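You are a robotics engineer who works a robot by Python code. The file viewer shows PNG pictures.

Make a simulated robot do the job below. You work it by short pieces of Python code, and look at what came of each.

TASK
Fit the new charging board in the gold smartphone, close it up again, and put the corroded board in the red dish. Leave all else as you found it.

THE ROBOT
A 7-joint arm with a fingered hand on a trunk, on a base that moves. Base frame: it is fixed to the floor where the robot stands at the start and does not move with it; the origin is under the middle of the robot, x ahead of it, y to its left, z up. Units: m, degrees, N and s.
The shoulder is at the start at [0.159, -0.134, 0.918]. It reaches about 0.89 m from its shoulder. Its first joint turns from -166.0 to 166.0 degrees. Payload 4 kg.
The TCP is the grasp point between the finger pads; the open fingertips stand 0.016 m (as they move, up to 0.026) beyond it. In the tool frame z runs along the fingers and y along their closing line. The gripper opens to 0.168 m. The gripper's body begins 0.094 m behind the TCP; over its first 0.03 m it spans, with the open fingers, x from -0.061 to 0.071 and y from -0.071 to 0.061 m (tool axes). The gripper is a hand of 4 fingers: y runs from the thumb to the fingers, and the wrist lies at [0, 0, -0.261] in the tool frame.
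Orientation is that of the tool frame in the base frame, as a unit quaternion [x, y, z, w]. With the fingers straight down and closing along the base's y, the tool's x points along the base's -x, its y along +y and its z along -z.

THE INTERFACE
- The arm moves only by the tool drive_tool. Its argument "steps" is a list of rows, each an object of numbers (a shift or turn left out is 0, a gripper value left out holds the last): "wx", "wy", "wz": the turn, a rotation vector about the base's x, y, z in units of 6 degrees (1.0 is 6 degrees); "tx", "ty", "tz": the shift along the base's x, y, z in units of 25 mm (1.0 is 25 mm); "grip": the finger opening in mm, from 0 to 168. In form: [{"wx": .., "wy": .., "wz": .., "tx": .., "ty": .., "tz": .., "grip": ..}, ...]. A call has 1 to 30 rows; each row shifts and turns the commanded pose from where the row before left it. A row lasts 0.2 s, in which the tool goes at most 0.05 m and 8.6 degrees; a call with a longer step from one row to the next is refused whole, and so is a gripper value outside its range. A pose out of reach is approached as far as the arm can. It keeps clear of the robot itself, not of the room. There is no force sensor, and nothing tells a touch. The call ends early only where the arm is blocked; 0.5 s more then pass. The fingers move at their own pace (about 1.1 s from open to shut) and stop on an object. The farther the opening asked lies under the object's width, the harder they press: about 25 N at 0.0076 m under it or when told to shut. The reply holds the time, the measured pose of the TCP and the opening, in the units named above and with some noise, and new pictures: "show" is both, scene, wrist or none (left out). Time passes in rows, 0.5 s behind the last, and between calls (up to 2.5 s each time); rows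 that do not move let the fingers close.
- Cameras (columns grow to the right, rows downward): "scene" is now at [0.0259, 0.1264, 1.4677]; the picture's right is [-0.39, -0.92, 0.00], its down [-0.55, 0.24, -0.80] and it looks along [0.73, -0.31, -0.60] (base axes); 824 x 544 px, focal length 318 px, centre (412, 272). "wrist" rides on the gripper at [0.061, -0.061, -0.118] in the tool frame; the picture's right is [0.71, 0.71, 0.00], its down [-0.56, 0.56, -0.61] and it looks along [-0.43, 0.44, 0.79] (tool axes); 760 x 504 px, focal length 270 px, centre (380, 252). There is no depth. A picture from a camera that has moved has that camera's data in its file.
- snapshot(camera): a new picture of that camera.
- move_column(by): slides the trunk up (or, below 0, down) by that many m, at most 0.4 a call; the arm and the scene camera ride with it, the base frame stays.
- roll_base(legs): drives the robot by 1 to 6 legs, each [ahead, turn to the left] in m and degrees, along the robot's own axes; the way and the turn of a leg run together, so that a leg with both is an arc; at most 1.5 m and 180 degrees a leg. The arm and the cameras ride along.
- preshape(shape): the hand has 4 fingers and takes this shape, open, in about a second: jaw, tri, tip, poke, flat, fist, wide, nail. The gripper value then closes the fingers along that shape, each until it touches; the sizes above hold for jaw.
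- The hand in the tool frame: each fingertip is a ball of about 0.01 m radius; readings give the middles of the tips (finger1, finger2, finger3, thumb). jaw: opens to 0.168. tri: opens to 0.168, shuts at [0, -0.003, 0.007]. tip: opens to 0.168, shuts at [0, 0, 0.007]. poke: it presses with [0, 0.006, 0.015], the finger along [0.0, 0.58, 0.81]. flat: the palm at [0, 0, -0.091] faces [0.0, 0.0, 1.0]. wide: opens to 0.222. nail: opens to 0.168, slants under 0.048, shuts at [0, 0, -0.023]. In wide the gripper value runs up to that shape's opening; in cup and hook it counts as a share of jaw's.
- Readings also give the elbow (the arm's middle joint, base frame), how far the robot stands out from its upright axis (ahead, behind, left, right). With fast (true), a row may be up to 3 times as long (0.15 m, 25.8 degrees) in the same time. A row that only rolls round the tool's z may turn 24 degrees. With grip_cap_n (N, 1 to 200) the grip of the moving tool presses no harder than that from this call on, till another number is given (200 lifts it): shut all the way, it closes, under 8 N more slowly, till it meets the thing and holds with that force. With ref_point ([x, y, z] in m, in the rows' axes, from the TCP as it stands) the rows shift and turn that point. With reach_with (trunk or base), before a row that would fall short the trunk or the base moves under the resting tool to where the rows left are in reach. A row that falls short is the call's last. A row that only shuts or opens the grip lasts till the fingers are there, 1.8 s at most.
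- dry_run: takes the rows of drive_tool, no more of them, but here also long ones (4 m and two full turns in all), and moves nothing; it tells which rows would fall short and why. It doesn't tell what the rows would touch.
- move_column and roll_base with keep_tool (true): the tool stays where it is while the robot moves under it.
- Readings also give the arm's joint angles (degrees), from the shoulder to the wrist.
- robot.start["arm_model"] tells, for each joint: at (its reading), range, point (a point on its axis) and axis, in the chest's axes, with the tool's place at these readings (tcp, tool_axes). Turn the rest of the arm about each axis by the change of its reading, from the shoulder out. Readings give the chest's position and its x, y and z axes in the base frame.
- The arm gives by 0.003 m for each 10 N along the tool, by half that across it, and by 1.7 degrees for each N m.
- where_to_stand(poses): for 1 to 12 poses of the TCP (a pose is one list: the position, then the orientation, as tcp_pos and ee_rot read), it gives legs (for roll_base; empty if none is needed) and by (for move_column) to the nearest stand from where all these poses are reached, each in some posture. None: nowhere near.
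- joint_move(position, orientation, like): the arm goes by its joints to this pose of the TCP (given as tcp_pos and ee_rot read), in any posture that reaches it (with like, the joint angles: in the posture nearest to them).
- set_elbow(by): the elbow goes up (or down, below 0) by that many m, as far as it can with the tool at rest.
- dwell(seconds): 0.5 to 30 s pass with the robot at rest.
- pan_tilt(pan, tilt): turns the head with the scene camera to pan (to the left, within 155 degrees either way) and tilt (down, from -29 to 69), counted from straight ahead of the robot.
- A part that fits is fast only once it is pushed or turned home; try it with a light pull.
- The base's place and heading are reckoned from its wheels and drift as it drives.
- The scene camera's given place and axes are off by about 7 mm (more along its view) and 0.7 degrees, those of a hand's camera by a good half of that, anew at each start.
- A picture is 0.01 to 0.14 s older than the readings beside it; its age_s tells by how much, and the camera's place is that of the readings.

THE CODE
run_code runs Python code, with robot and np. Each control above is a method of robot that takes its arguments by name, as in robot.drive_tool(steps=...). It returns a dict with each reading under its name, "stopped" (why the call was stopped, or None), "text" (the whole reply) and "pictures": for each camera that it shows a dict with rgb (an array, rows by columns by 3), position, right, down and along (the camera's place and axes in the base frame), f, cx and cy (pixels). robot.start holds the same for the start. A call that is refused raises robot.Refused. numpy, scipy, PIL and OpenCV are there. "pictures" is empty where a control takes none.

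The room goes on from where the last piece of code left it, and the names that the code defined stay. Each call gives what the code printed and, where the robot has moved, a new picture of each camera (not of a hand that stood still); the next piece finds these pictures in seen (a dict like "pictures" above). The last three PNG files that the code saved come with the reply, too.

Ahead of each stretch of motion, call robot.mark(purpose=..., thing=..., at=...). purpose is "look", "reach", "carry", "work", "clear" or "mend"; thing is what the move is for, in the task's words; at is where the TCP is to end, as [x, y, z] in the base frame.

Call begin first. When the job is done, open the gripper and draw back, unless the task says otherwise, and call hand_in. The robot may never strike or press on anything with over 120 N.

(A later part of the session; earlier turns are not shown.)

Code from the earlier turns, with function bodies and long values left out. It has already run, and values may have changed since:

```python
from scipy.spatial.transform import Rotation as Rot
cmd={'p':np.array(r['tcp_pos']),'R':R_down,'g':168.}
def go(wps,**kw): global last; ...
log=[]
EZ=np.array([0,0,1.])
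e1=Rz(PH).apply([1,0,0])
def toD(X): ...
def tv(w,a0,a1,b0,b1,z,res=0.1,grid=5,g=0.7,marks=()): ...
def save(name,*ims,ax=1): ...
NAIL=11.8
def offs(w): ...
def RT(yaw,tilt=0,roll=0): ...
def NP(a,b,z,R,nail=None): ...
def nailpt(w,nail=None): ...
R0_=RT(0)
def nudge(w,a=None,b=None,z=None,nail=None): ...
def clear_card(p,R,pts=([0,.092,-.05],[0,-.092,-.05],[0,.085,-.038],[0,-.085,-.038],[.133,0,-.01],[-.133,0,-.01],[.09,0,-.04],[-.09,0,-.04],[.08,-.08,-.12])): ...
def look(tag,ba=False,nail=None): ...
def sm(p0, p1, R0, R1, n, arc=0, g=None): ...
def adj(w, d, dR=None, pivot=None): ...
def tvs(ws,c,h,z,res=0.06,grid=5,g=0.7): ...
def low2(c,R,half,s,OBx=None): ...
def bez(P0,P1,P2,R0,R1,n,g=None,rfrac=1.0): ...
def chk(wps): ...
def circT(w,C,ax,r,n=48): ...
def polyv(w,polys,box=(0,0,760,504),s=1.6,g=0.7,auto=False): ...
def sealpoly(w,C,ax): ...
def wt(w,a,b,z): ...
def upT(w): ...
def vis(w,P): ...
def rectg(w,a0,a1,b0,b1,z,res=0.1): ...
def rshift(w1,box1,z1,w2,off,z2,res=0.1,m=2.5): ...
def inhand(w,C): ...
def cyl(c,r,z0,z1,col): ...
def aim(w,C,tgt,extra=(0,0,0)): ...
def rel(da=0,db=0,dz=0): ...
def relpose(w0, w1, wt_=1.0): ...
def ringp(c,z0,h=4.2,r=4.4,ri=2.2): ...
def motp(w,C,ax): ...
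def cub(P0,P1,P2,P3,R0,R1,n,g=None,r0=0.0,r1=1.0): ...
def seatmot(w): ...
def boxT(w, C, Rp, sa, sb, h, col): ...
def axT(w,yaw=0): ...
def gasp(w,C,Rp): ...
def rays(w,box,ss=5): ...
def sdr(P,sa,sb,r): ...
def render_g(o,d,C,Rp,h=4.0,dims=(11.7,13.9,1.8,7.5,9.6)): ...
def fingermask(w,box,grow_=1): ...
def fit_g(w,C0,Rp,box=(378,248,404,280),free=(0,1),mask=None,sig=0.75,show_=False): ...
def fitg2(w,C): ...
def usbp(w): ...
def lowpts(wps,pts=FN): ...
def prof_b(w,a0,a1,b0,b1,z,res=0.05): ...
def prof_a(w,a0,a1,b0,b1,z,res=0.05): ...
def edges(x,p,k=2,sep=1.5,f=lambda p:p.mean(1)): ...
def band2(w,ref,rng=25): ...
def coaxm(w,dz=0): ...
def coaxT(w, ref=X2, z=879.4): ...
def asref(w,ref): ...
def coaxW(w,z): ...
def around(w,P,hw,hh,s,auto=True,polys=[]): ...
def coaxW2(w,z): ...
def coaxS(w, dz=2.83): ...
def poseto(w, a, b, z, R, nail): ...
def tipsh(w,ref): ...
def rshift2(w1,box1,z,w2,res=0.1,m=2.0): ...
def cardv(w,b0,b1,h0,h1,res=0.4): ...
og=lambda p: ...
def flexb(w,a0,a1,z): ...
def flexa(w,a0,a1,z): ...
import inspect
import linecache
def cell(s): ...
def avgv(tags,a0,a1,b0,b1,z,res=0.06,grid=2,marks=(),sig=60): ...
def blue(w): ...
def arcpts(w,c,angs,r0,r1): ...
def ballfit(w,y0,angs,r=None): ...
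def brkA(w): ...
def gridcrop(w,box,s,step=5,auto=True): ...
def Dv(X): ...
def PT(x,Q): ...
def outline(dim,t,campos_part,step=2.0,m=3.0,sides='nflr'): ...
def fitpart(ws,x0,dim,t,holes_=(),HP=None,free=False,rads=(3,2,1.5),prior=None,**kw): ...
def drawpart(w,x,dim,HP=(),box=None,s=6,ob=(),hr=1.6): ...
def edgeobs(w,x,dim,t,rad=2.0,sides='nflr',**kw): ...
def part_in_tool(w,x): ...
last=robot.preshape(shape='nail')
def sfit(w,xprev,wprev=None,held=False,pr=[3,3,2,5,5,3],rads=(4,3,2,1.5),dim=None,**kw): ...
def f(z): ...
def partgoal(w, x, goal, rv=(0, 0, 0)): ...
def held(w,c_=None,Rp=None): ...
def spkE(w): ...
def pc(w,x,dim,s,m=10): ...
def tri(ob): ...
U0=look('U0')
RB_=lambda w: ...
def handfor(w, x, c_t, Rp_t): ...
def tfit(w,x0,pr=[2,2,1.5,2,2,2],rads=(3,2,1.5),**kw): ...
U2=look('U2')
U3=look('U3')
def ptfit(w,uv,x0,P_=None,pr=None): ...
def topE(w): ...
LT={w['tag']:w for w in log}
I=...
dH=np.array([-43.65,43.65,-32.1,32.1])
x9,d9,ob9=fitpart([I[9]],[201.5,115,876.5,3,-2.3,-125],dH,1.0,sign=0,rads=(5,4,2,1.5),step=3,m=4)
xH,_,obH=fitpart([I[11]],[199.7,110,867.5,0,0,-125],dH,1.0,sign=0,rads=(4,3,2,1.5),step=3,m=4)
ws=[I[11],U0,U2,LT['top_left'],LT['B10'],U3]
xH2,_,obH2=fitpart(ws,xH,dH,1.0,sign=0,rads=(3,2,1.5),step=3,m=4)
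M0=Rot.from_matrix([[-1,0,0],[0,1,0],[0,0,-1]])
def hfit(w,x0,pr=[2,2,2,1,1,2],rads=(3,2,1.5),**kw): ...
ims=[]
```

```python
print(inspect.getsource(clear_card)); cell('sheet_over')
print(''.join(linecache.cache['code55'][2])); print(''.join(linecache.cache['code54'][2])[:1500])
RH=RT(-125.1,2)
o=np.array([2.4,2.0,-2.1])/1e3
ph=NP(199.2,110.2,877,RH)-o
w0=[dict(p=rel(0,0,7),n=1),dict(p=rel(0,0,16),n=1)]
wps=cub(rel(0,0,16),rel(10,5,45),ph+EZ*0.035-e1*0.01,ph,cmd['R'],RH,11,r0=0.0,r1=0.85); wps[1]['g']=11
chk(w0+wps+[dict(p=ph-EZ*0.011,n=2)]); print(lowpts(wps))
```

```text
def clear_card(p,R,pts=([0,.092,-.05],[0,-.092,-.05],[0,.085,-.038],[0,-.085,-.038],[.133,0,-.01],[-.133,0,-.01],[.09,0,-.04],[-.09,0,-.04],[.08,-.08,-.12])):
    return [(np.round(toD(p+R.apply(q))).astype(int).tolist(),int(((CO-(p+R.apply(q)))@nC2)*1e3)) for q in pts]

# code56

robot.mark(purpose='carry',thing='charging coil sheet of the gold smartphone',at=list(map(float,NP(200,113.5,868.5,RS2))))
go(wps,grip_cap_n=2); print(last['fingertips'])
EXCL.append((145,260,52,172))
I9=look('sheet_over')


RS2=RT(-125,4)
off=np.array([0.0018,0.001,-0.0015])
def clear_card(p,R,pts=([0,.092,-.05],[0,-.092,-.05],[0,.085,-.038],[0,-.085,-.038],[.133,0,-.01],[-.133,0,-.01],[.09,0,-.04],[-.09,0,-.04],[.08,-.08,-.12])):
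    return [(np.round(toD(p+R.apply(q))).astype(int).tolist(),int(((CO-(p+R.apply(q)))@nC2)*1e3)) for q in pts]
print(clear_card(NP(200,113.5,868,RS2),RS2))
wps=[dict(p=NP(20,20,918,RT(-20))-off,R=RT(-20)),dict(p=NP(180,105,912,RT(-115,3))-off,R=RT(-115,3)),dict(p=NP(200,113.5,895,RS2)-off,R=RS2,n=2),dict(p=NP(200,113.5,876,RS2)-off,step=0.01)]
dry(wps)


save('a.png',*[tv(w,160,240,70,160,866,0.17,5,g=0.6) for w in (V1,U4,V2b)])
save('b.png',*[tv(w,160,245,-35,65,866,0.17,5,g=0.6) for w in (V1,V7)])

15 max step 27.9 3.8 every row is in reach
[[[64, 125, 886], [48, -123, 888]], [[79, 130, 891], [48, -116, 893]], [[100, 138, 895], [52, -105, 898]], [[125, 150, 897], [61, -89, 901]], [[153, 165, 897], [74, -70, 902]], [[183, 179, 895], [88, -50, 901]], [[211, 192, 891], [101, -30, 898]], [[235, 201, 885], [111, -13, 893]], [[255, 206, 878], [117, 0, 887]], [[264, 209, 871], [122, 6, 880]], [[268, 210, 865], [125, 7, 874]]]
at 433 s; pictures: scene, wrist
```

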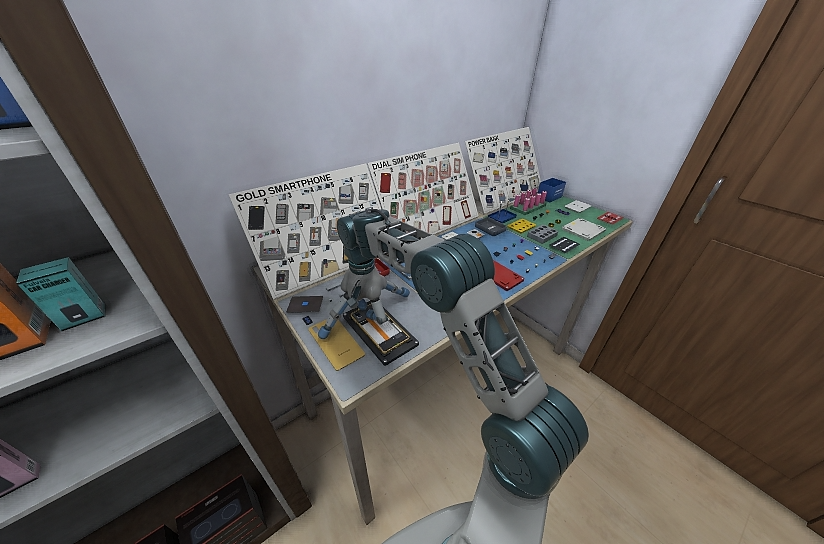

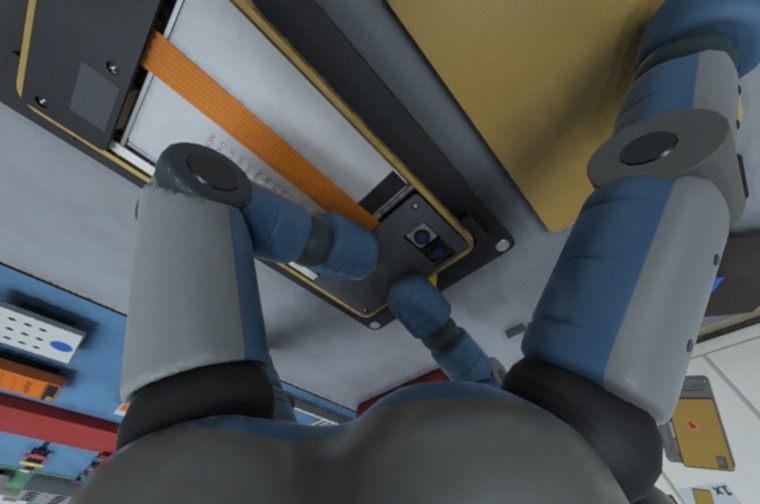

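```python
print(clear_card(NP(199.2,110.2,867,RH),RH)); print(clear_card(I[10]['p'],I[10]['R']))
robot.mark(purpose='clear',thing='upper inner cover',at=np.round(rel(2.4,0.2,14.5),4).tolist())
go(w0,grip_cap_n=200)
robot.mark(purpose='reach',thing='charging coil sheet',at=np.round(NP(199.2,110.2,867.3,RH),4).tolist())
go(wps)
H0=look('H0'); print(last['opening'],last['fingertips'])
xH0,ob=hfit(H0,xH2,pr=[2,2,2,0.3,0.3,1])
save('a.png',drawpart(H0,xH0,dH,ob=ob,s=4),tv(H0,185,215,95,125,869.3,0.05,2))
```

```text
[([275, 58, 905], 21), ([125, 164, 905], 151), ([269, 62, 893], 20), ([130, 160, 893], 141), ([276, 219, 861], 0), ([123, 1, 870], 135), ([251, 185, 892], 35), ([148, 37, 898], 127), ([182, 225, 972], 136)]
[([276, 62, 908], 21), ([125, 167, 907], 152), ([270, 65, 896], 21), ([130, 162, 895], 142), ([275, 221, 858], -1), ([123, 3, 877], 138), ([251, 188, 891], 35), ([149, 40, 904], 129), ([183, 230, 971], 135)]
t 434.3 stopped None tcp [0.6209, -0.0073, 0.8788] err mm [ 1.5  0.3 -0.9] rot err [-0.21 -0.   -0.08] open 0.0159 tips [-0.0005, 0.018, -0.0216] [-0.0009, -0.0177, -0.0219] q [50.3, -65.5, 37.3, 68.7, 1.1, 74.4, -0.9]
t 436.7 stopped None tcp [0.7259, 0.1281, 0.8772] err mm [-4.1 -6.8  9.9] rot err [0.37 0.09 1.17] open 0.0111 tips [0.0003, 0.0147, -0.0231] [0.0, -0.0156, -0.0238] q [-12.3, -1.8, 53.0, 41.7, 20.1, 86.2, 13.1]
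H0 n 21 23 sd [0.19 0.1  0.09] nail [190.23 103.54 889.08] p-cmd [-4.57 -6.67  9.98] R-cmd [0.3  0.03 1.12]
0.0111 [[0.1239, 0.0002, -0.0129], [0.0003, 0.0147, -0.0231], [-0.1235, 0.0004, -0.013], [0.0, -0.0156, -0.0238]]
fit [ 199.13  111.43  869.46   -1.14    0.94 -125.45] sd [0.08 0.09 0.24 0.2  0.29 0.11] n 55 {'n': 14, 'f': 4, 'r': 20, 'l': 17} res 0.11
   H0 in tool [12.1   3.01  7.46] [1.   1.26 1.46]
at 437 s; pictures: scene, wrist, a.png
```

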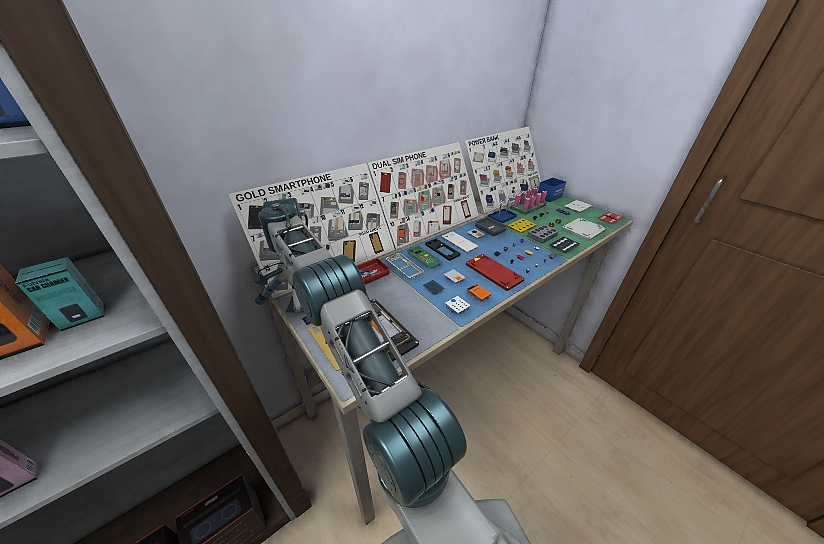

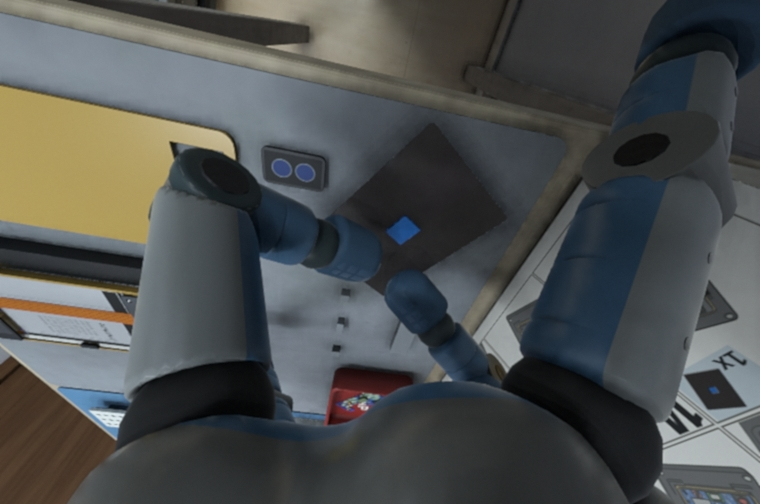

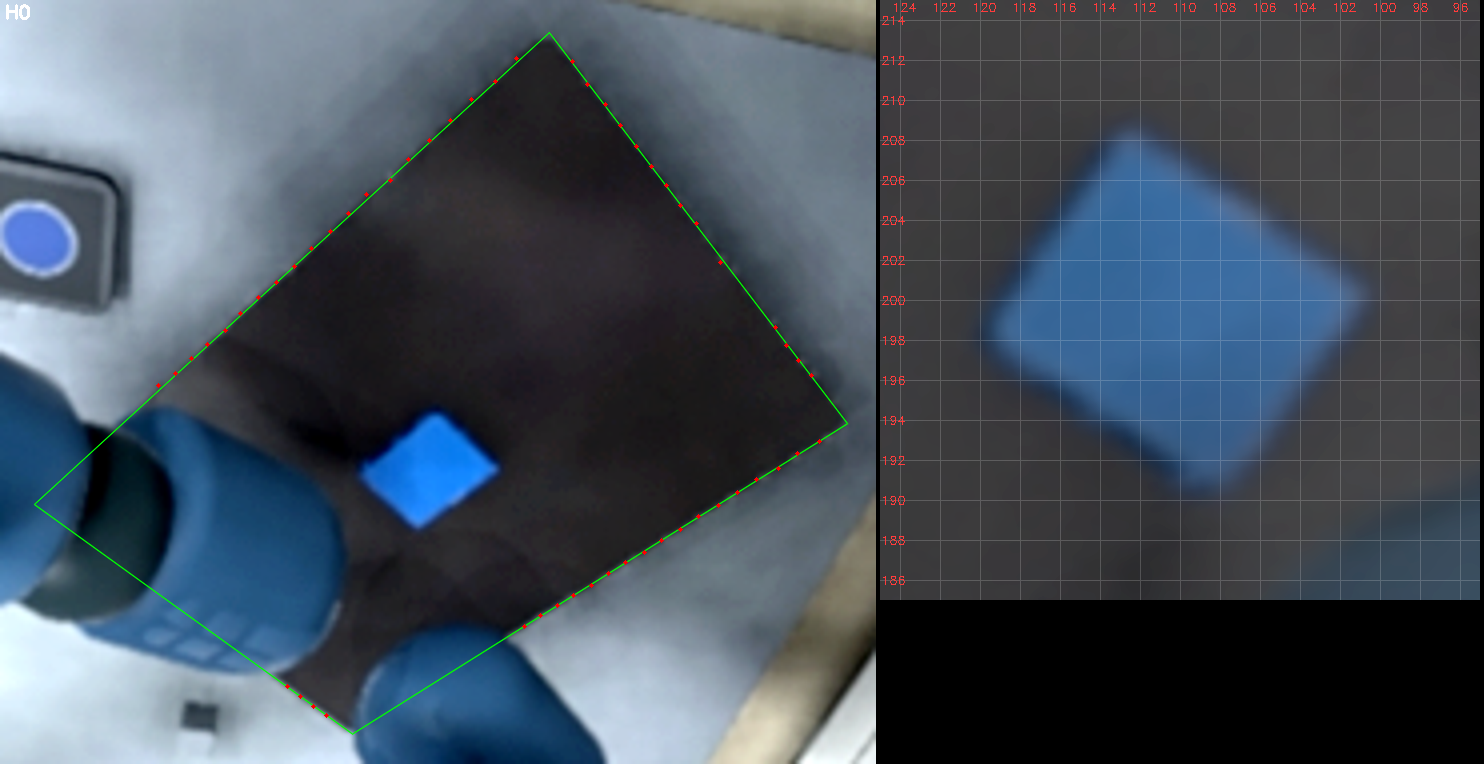

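```python
print(last['text'][:1200])
for w in (I[9],I[10],I[11]): print(w['tag'],w['q'],w['tcp'])
d=(NP(199.3,110.2,868,RH)-H0['p'])
row=lambda d:dict(tx=d[0]/0.025,ty=d[1]/0.025,tz=d[2]/0.025)
print(np.round(d*1e3,1)); print(robot.dry_run(steps=[row(d/2),row(d/2)])['text'][:900])
print(robot.where_to_stand(poses=[list(NP(199.3,110.2,867,RH))+list(RH.as_quat()),list(NP(199.3,110.2,890,RH))+list(RH.as_quat())])['text'][:400])
```

```text
t: 436.7
tcp_pos: [0.7259, 0.1281, 0.8772]
ee_rot: [0.815, 0.58, -0.013, 0.007]
opening: 0.0111
shape: nail
fingertips: [[0.1239, 0.0002, -0.0129], [0.0003, 0.0147, -0.0231], [-0.1235, 0.0004, -0.013], [0.0, -0.0156, -0.0238]]
joint angles: [-12.3, -1.8, 53.0, 41.7, 20.1, 86.2, 13.1]
elbow: [0.4471, 0.0886, 1.1235]
out of reach, approached as far as the arm can: row 10 (row 10: the arm can't take that pose from this posture; short by 0.01 m and 1.0 degrees)
joints allow a turn about the tool's z of: [160.0, -190.0]
trunk travel left (down, up): [-0.481, 0.109]
robot x, y, heading: [0.0012, -0.0034, -0.2]
stands out: [0.81, 0.255, 0.267, 0.267]
chest position: [0.0004, -0.0011, 0.9961]
chest axes: [[1.0, -0.0001, -0.0001], [0.0001, 1.0, -0.0005], [0.0001, 0.0005, 1.0]]
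head pan, tilt: [-23.1, 37.1]
sheet_over [-4.2, -8.4, 69.7, 14.5, -24.2, 98.8, 56.7] [0.7335 0.141  0.863 ]
sheet_set [-0.4, -12.5, 69.8, 15.6, -27.8, 97.6, 60.7] [0.7314 0.138  0.8581]
sheet_left [-8.5, -3.3, 66.5, 14.9, -17.7, 101.3, 49.3] [0.7307 0.1369 0.8929]
[  7.1   8.7 -21.1]
every row is in reach
fingertips at the last pose, as now bent (base frame): [[0.771, 0.255, 0.865], [0.745, 0.133, 0.879], [0.69, 0.02, 0.873], [0.717, 0.143, 0.88]]
legs: [[0.075, 0.0]]
by: 0.0
at 437 s; pictures: scene, wrist
```

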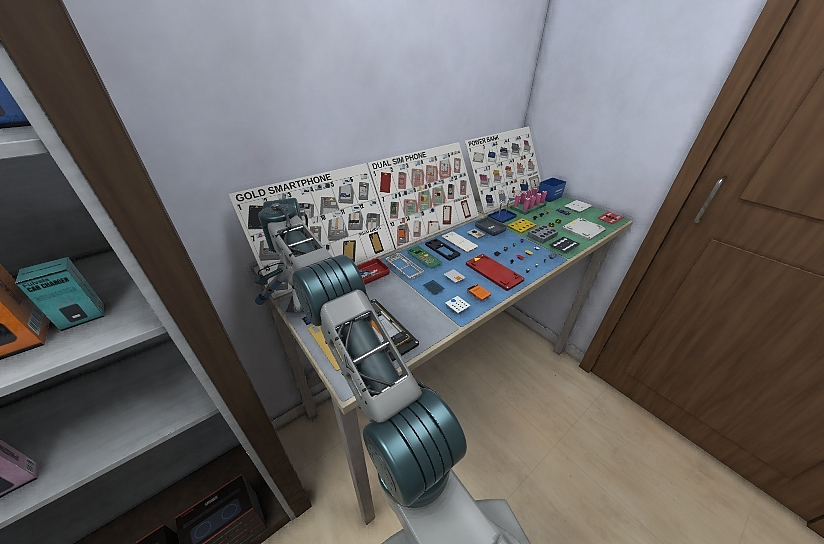

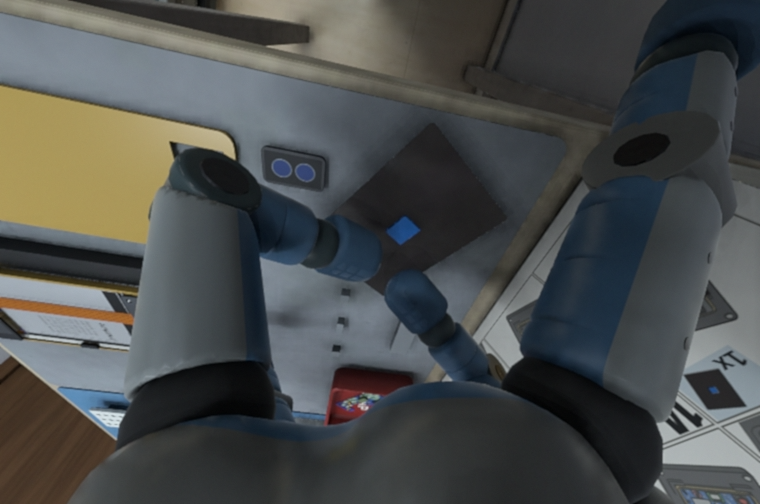

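```python
cmd.update(p=H0['p']-np.array([2.0,1.5,-1.5])/1e3,R=H0['R']); H0['cp']=cmd['p'].copy(); H0['cR']=cmd['R']
tg=poseto(H0,199.0,110.4,873,RH,NAIL)
wps=sm(cmd['p'].copy(),tg['p'],cmd['R'],tg['R'],5)
chk(wps+[dict(p=tg['p']-EZ*0.007,n=3)])
go(wps); print([l for l in last['text'].split('\n') if 'reach' in l or 'short' in l])
H1=look('H1'); print(last['opening'],last['fingertips'])
xH1,ob=hfit(H1,xH0,pr=[2,2,2,0.3,0.3,1])
save('a.png',drawpart(H1,xH1,dH,ob=ob,s=4),tv(H1,185,215,95,125,869.3,0.05,2))
```

```text
8 max step 5.0 0.3 every row is in reach
t 438.1 stopped None tcp [0.7291, 0.1392, 0.8595] err mm [-1.   3.7 -3.2] rot err [ 0.24  0.26 -0.07] open 0.0111 tips [0.0003, 0.0147, -0.0231] [0.0, -0.0156, -0.0238] q [-13.3, -1.2, 56.3, 39.2, 18.5, 85.6, 16.5]
[]
H1 n 22 26 sd [0.16 0.07 0.08] nail [197.41 113.24 871.49] p-cmd [-0.3   3.87 -3.01] R-cmd [0.13 0.18 0.1 ]
0.0111 [[0.1239, 0.0002, -0.0129], [0.0003, 0.0147, -0.0231], [-0.1235, 0.0004, -0.013], [0.0, -0.0156, -0.0238]]
fit [ 199.4   111.29  868.86   -0.91    0.31 -125.54] sd [0.07 0.15 0.18 0.15 0.22 0.1 ] n 46 {'n': 1, 'f': 19, 'r': 11, 'l': 15} res 0.09
   H1 in tool [-0.37  2.76 -9.16] [0.36 1.4  0.54]
at 438 s; pictures: scene, wrist, a.png
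```

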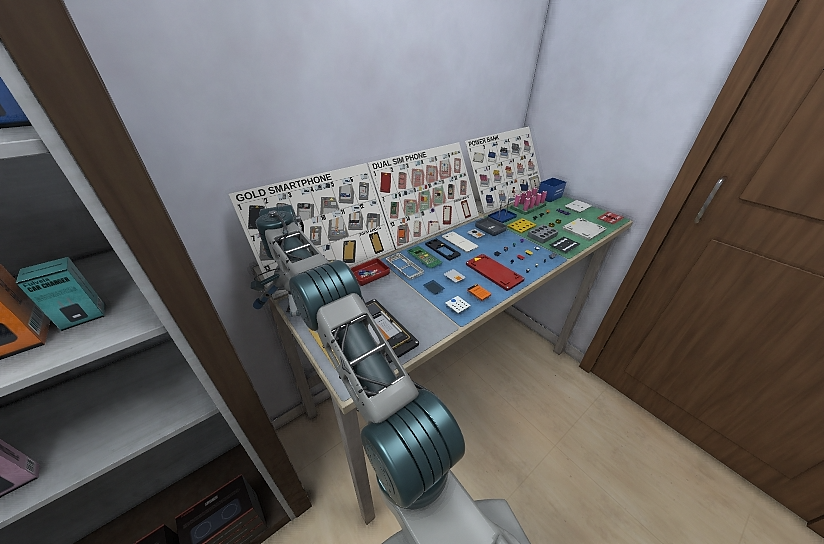

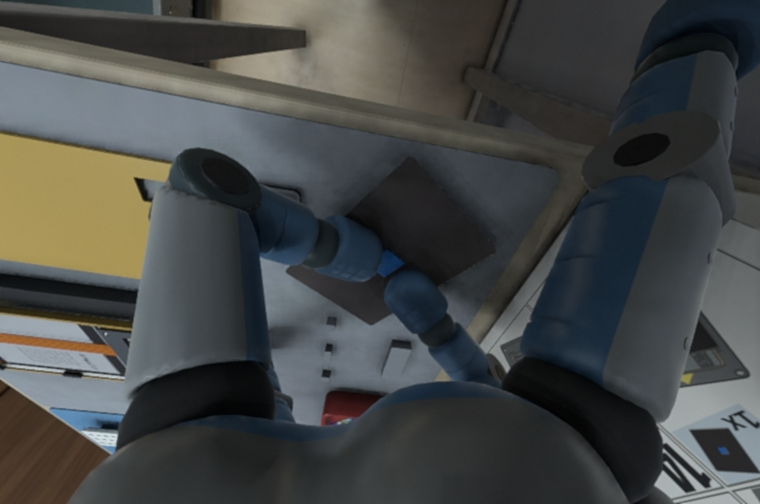

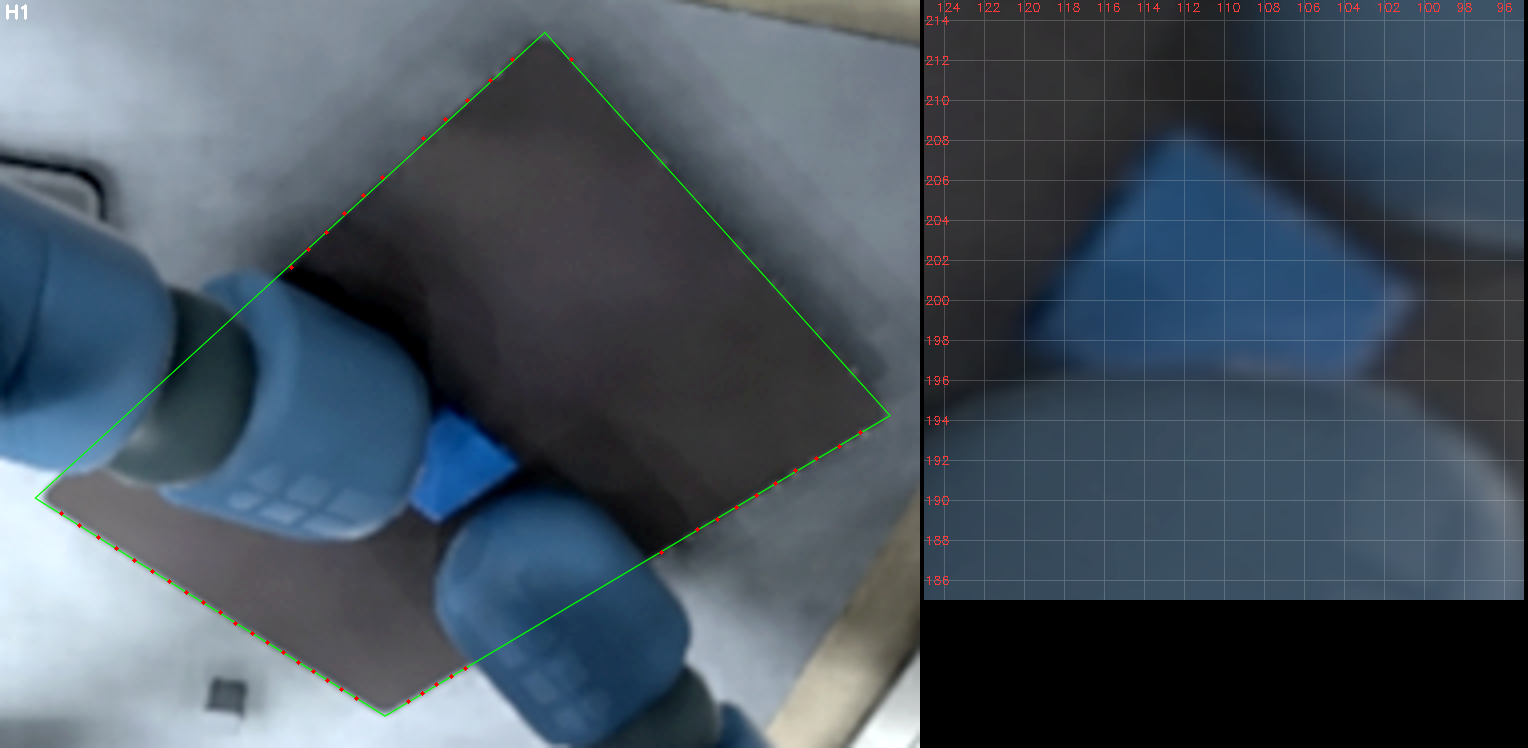

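```python
p1=nudge(H1,198.8,110.6,867.0)
go([dict(p=p1+EZ*0.004,n=1),dict(p=p1,n=2)])
H2=look('H2'); print(last['opening'],last['fingertips'])
xH2_,ob=hfit(H2,xH1,pr=[2,2,2,1,1,1])
print('tab in tool',np.round(wt(H2,199.3,110.2,869.3)*1e3,2))
save('a.png',*[polyv(w,[],(340,215,440,315),6,auto=True) for w in(I[6],H2)],tv(H2,185,215,95,125,869.3,0.05,2))
```

```text
t 439.0 stopped None tcp [0.7325, 0.1358, 0.8549] err mm [ 0.4  2.5 -3.3] rot err [ 0.24  0.26 -0.07] open 0.0111 tips [0.0003, 0.0147, -0.0231] [0.0, -0.0156, -0.0238] q [-12.8, -1.5, 57.3, 38.2, 18.8, 85.6, 16.0]
H2 n 15 19 sd [0.2  0.1  0.13] nail [198.79 109.28 868.54] p-cmd [ 0.03  2.59 -1.46] R-cmd [0.16 0.14 0.  ]
0.0111 [[0.1239, 0.0002, -0.0129], [0.0003, 0.0147, -0.0231], [-0.1235, 0.0004, -0.013], [0.0, -0.0156, -0.0238]]
fit [ 199.04  111.14  868.95   -0.63    0.27 -125.46] sd [0.06 0.13 0.14 0.14 0.19 0.12] n 50 {'n': 5, 'f': 19, 'r': 11, 'l': 15} res 0.01
   H2 in tool [  1.66  -0.87 -12.25] [0.24 1.54 0.36]
tab in tool [  1.03  -0.12 -12.59]
at 439 s; pictures: scene, wrist, a.png
```

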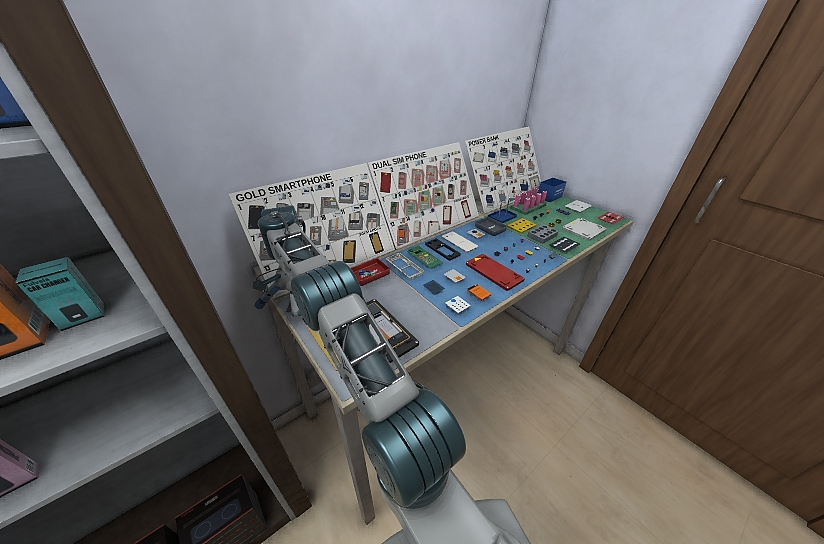

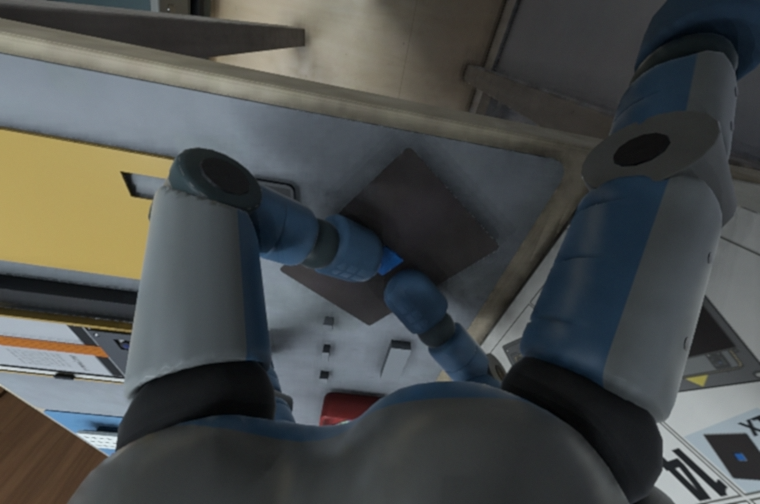

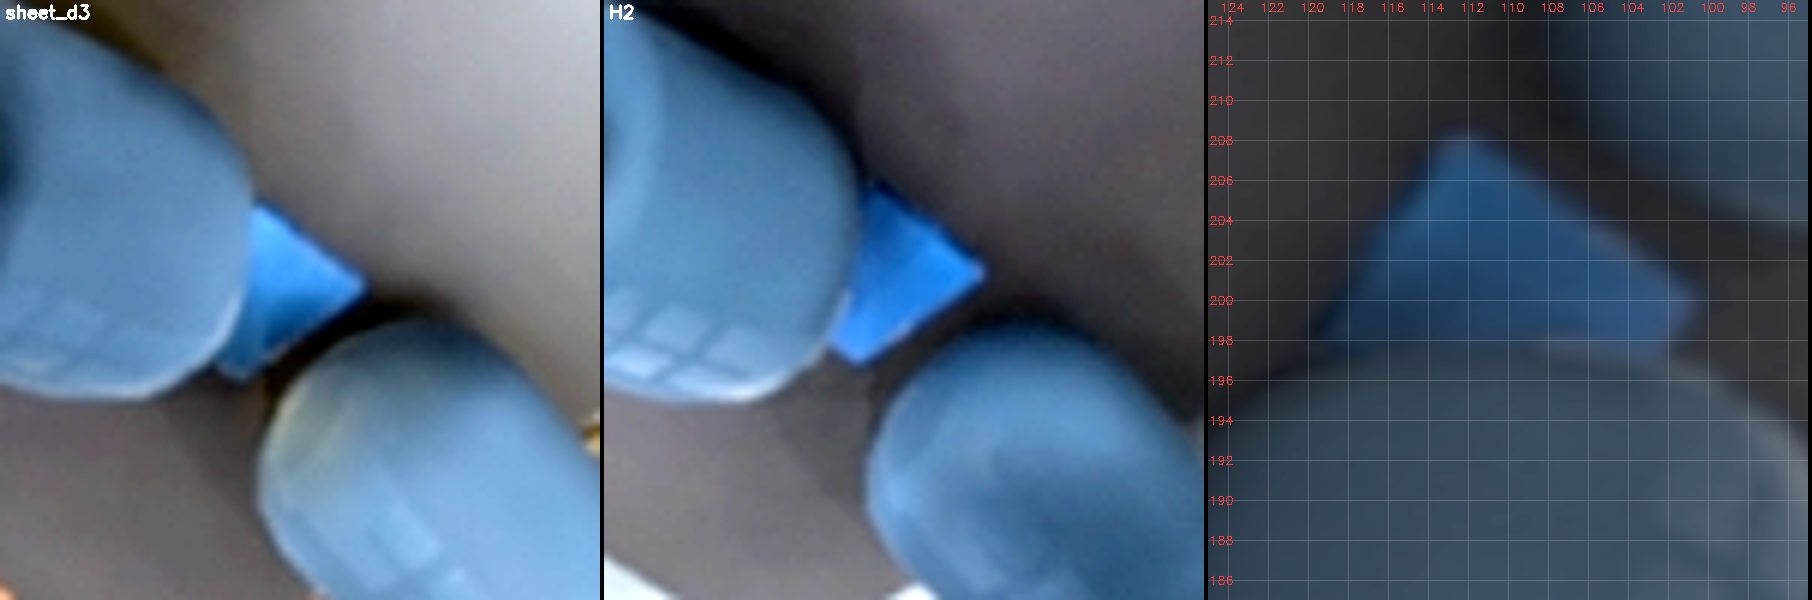

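```python
go([dict(p=rel(0,0.4,-1.4),n=2)])
H3=look('H3'); print(last['opening'],last['fingertips'])
xH3,ob=hfit(H3,xH2_,pr=[2,2,2,1,1,1])
print('tab in tool',np.round(wt(H3,199.3,110.2,869.3)*1e3,2))
save('a.png',*[polyv(w,[],(340,215,440,315),6,auto=True) for w in(I[6],H2,H3)])
```

```text
t 439.9 stopped None tcp [0.7321, 0.1357, 0.8561] err mm [ 0.1  2.  -0.7] rot err [ 0.14  0.19 -0.07] open 0.0112 tips [0.0003, 0.0146, -0.0239] [0.0, -0.0156, -0.0238] q [-13.2, -0.9, 56.9, 39.0, 17.6, 85.2, 16.9]
H3 n 12 31 sd [0.2  0.07 0.08] nail [198.77 110.39 867.64] p-cmd [-0.17  3.28 -0.96] R-cmd [ 0.17  0.16 -0.  ]
0.0112 [[0.1239, 0.0002, -0.0129], [0.0003, 0.0146, -0.0239], [-0.1235, 0.0004, -0.013], [0.0, -0.0156, -0.0238]]
fit [ 199.35  111.46  868.85   -0.71    0.18 -125.52] sd [0.07 0.14 0.16 0.13 0.2  0.1 ] n 49 {'n': 4, 'f': 19, 'r': 11, 'l': 15} res 0.05
   H3 in tool [  1.17  -0.15 -13.04] [0.2  1.44 0.41]
tab in tool [  0.1    0.54 -13.46]
at 441 s; pictures: scene, wrist, a.png
```

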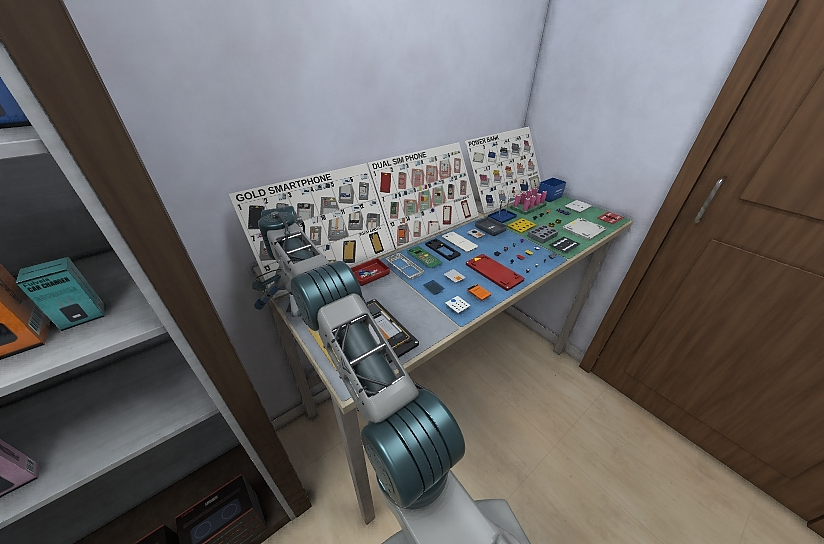

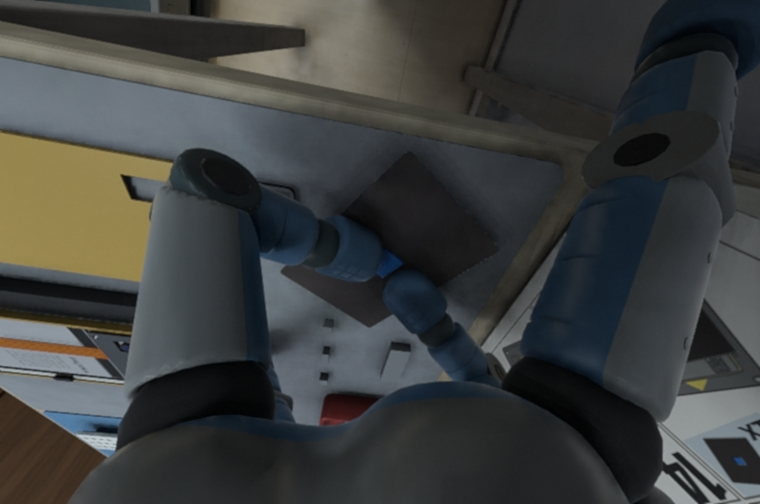

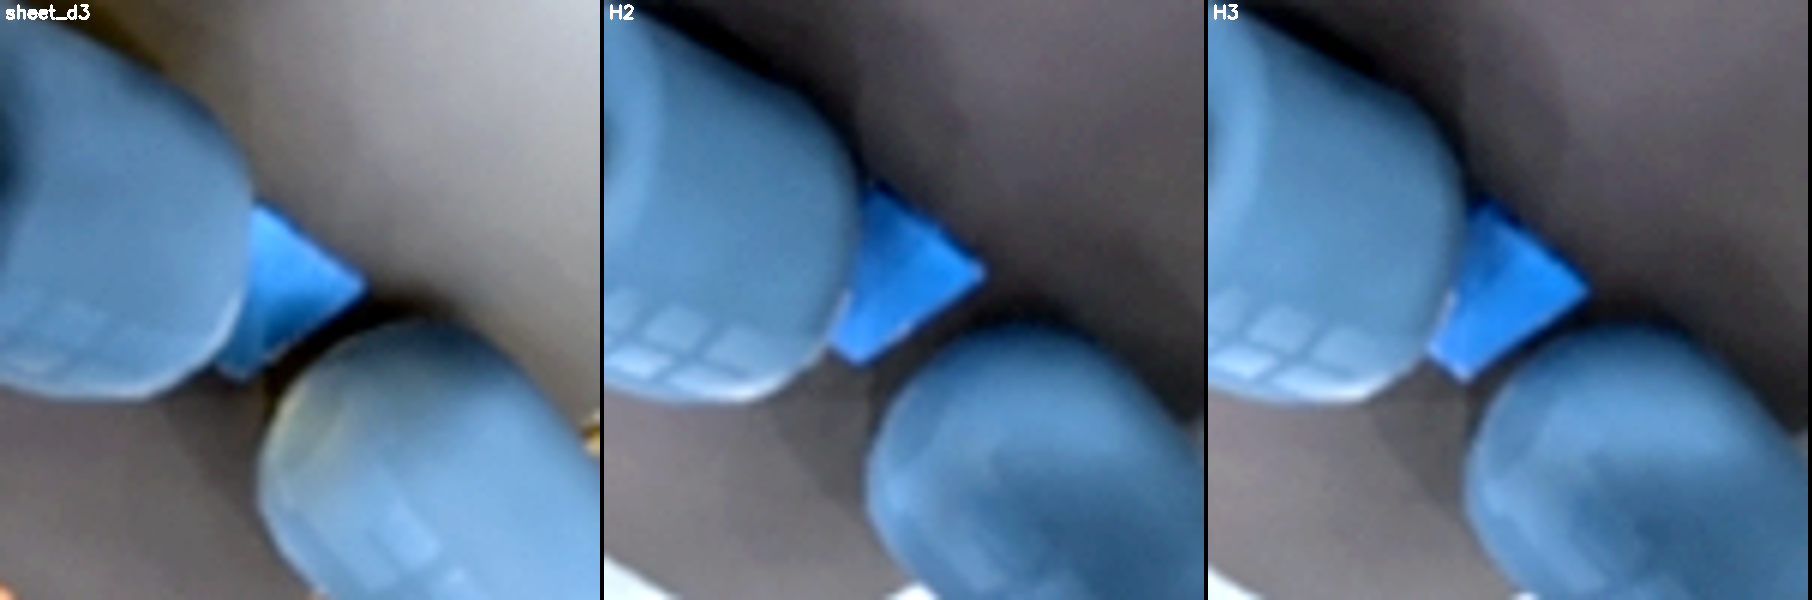

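```python
go([dict(g=1.5,n=1),dict(n=2)],grip_cap_n=200)
print(last['opening'],last['fingertips'])
H4=look('H4')
xH4,ob=hfit(H4,xH3,pr=[2,2,2,2,2,2])
save('a.png',*[polyv(w,[],(340,215,440,315),6,auto=True) for w in(I[7],H4)])
```

```text
t 442.0 stopped None tcp [0.7303, 0.1348, 0.8561] err mm [-1.7  1.1 -0.7] rot err [-0.23 -0.07  0.1 ] open 0.0036 tips [-0.0001, 0.0115, -0.0234] [-0.0005, -0.0113, -0.0228] q [-13.1, -1.4, 56.2, 40.2, 19.1, 84.5, 15.6]
0.0036 [[0.1113, 0.0003, -0.0034], [-0.0001, 0.0115, -0.0234], [-0.1199, 0.0002, -0.0088], [-0.0005, -0.0113, -0.0228]]
H4 n 16 21 sd [0.17 0.07 0.08] nail [197.53 109.84 868.03] p-cmd [-1.18  2.36 -0.57] R-cmd [-0.15 -0.05  0.14]
fit [ 198.15  111.14  869.05   -0.99    0.27 -125.28] sd [0.07 0.15 0.16 0.14 0.2  0.1 ] n 51 {'n': 6, 'f': 19, 'r': 11, 'l': 15} res 0.08
   H4 in tool [  1.38  -0.24 -12.87] [0.67 1.51 0.31]
at 442 s; pictures: scene, wrist, a.png
```

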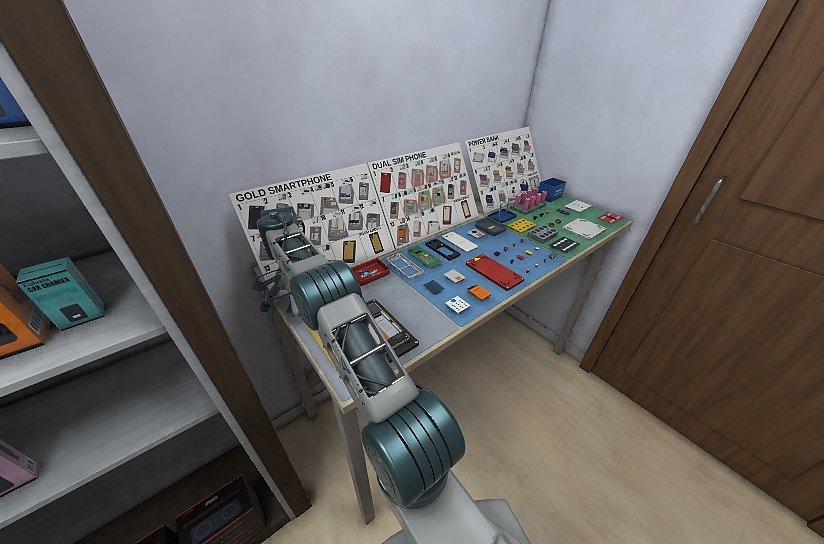

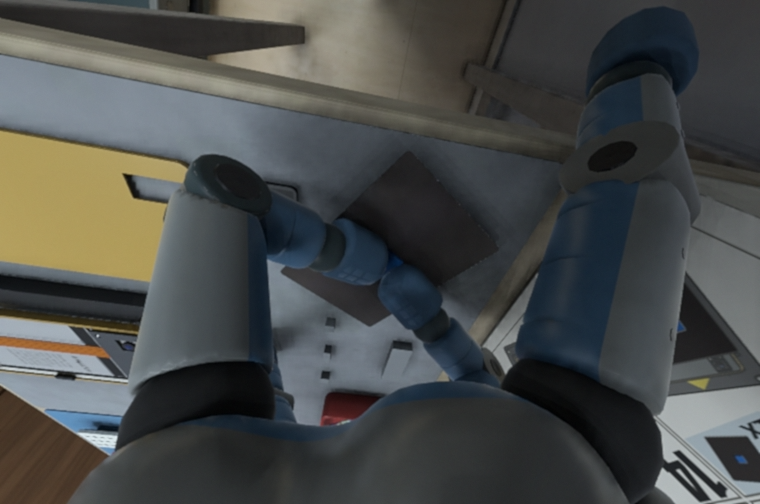

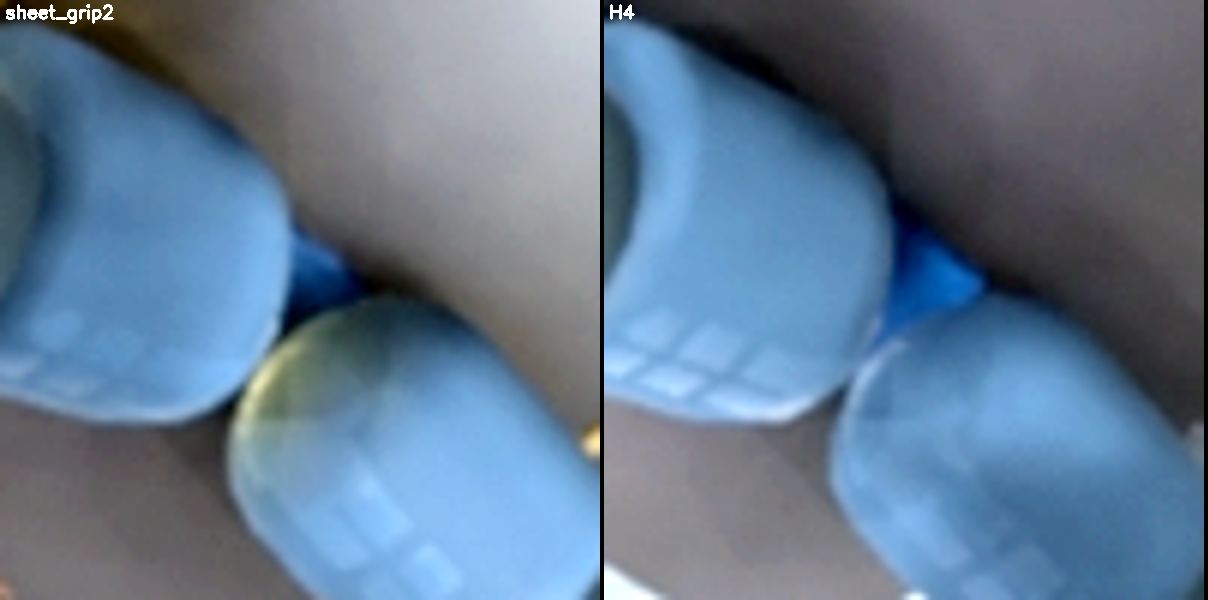

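```python
robot.mark(purpose='carry',thing='charging coil sheet',at=np.round(NP(-8,2.6,879.2,R0_),4).tolist())
wps=[dict(p=rel(0,0,4),n=2),dict(p=rel(-3,-2,14),n=2)]
chk(wps); go(wps); print([l for l in last['text'].split('\n') if 'reach' in l or 'short' in l])
H5=look('H5'); print(last['opening'],last['fingertips'])
c_,Rp=part_in_tool(H4,xH4); x0=held(H5,c_,Rp)
xH5,ob=hfit(H5,x0,pr=[2,2,2,3,3,2],rads=(5,4,3,2,1.5))
save('a.png',drawpart(H5,xH5,dH,ob=ob,s=4))
```

```text
4 max step 5.3 0.0 every row is in reach
t 443.5 stopped None tcp [0.727, 0.1338, 0.8673] err mm [-2.6  2.8 -3.5] rot err [0.27 0.01 0.19] open 0.0029 tips [-0.0008, 0.0111, -0.0221] [0.001, -0.0111, -0.0238] q [-7.8, -9.4, 57.1, 36.7, 28.4, 87.1, 9.0]
[]
H5 n 35 39 sd [0.14 0.07 0.07] nail [194.74 110.34 879.52] p-cmd [-1.64  4.92 -3.09] R-cmd [0.26 0.03 0.18]
0.0029 [[0.0981, 0.0008, 0.005], [-0.0008, 0.0111, -0.0221], [-0.1038, 0.0002, 0.0008], [0.001, -0.0111, -0.0238]]
fit [ 195.55  110.96  879.95   -4.99    7.84 -125.26] sd [0.09 0.13 0.17 0.15 0.19 0.1 ] n 56 {'n': 9, 'f': 19, 'r': 12, 'l': 16} res 0.11
   H5 in tool [  0.96   0.31 -12.26] [7.41 1.11 0.44]
at 444 s; pictures: scene, wrist, a.png
```

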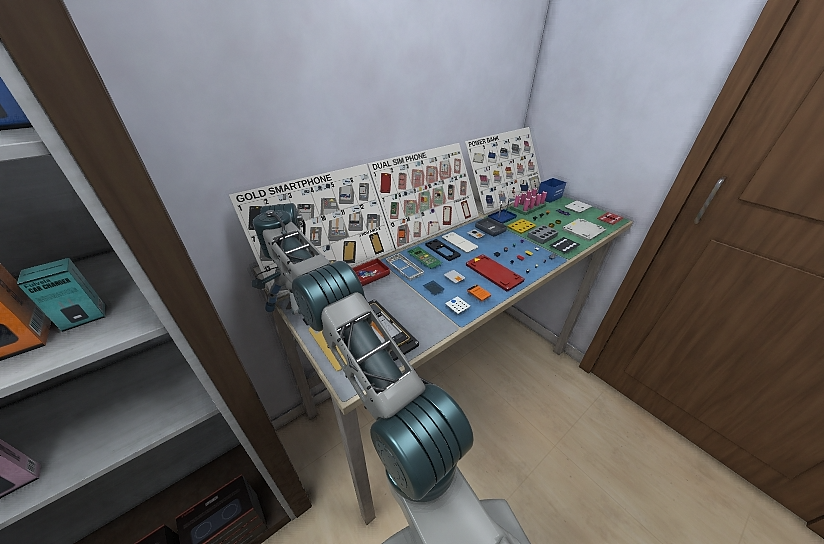

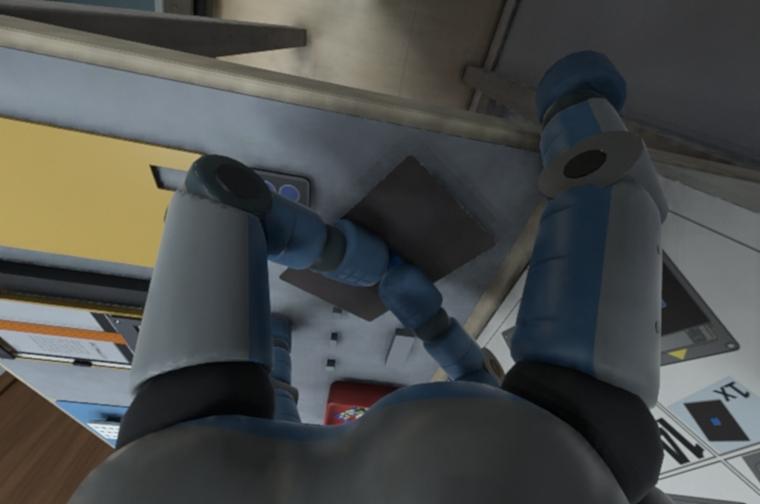

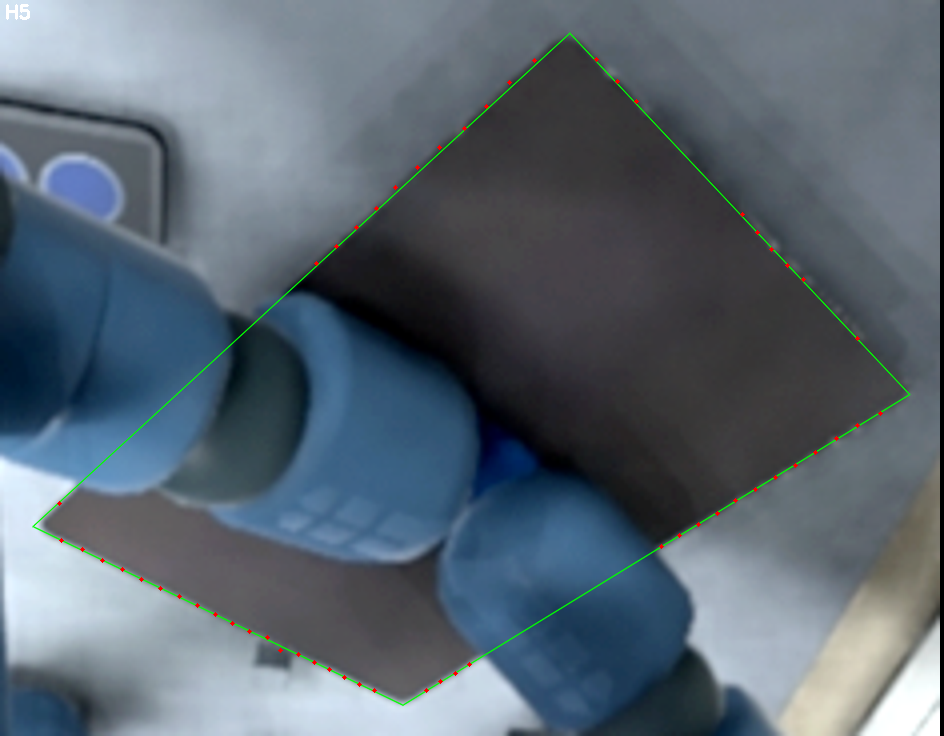

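```python
o=np.array([2.0,0.3,-1.6])/1e3-np.array([2.0,-2.0,0.7])/1e3*1
print(np.round(offs(H5)*1e3,1))
ph=NP(-8.2,2.4,891,R0_)-np.array([-0.3,2.6,-2.6])/1e3
wps=cub(cmd['p'].copy(),rel(-25,-12,45),ph+EZ*0.04+e1*0.03,ph,cmd['R'],R0_,19,r0=0.05,r1=0.93)
chk(wps); print(lowpts(wps,[[0.108,0,-0.001],[-0.108,0,-0.001]])); print([np.round(toD(w['p'])).astype(int).tolist() for w in wps])
```

```text
[-1.6  4.9 -3.1]
19 max step 19.1 7.5 every row is in reach
[[[253, 192, 863], [130, 15, 870]], [[237, 197, 868], [138, 5, 875]], [[217, 199, 873], [144, -4, 880]], [[195, 198, 878], [149, -13, 885]], [[171, 194, 883], [153, -21, 889]], [[144, 187, 888], [154, -29, 893]], [[116, 177, 892], [154, -35, 897]], [[87, 165, 895], [152, -41, 899]], [[57, 150, 897], [149, -45, 901]], [[28, 134, 898], [145, -48, 901]], [[1, 117, 898], [140, -48, 901]], [[-25, 99, 897], [134, -47, 899]], [[-48, 80, 895], [129, -43, 897]], [[-69, 62, 892], [123, -38, 894]], [[-85, 44, 889], [118, -30, 890]], [[-98, 27, 885], [113, -20, 886]], [[-107, 11, 881], [108, -8, 881]], [[-113, 0, 877], [103, 0, 877]], [[-117, 0, 873], [99, 0, 873]]]
[[192, 103, 875], [187, 101, 880], [181, 97, 885], [172, 92, 891], [162, 86, 895], [149, 79, 900], [135, 71, 903], [120, 62, 906], [103, 53, 908], [87, 43, 908], [70, 34, 908], [55, 26, 907], [40, 18, 905], [27, 12, 902], [16, 7, 898], [7, 4, 894], [0, 1, 890], [-5, 0, 886], [-9, 0, 882]]
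at 444 s; pictures: scene, wrist
```

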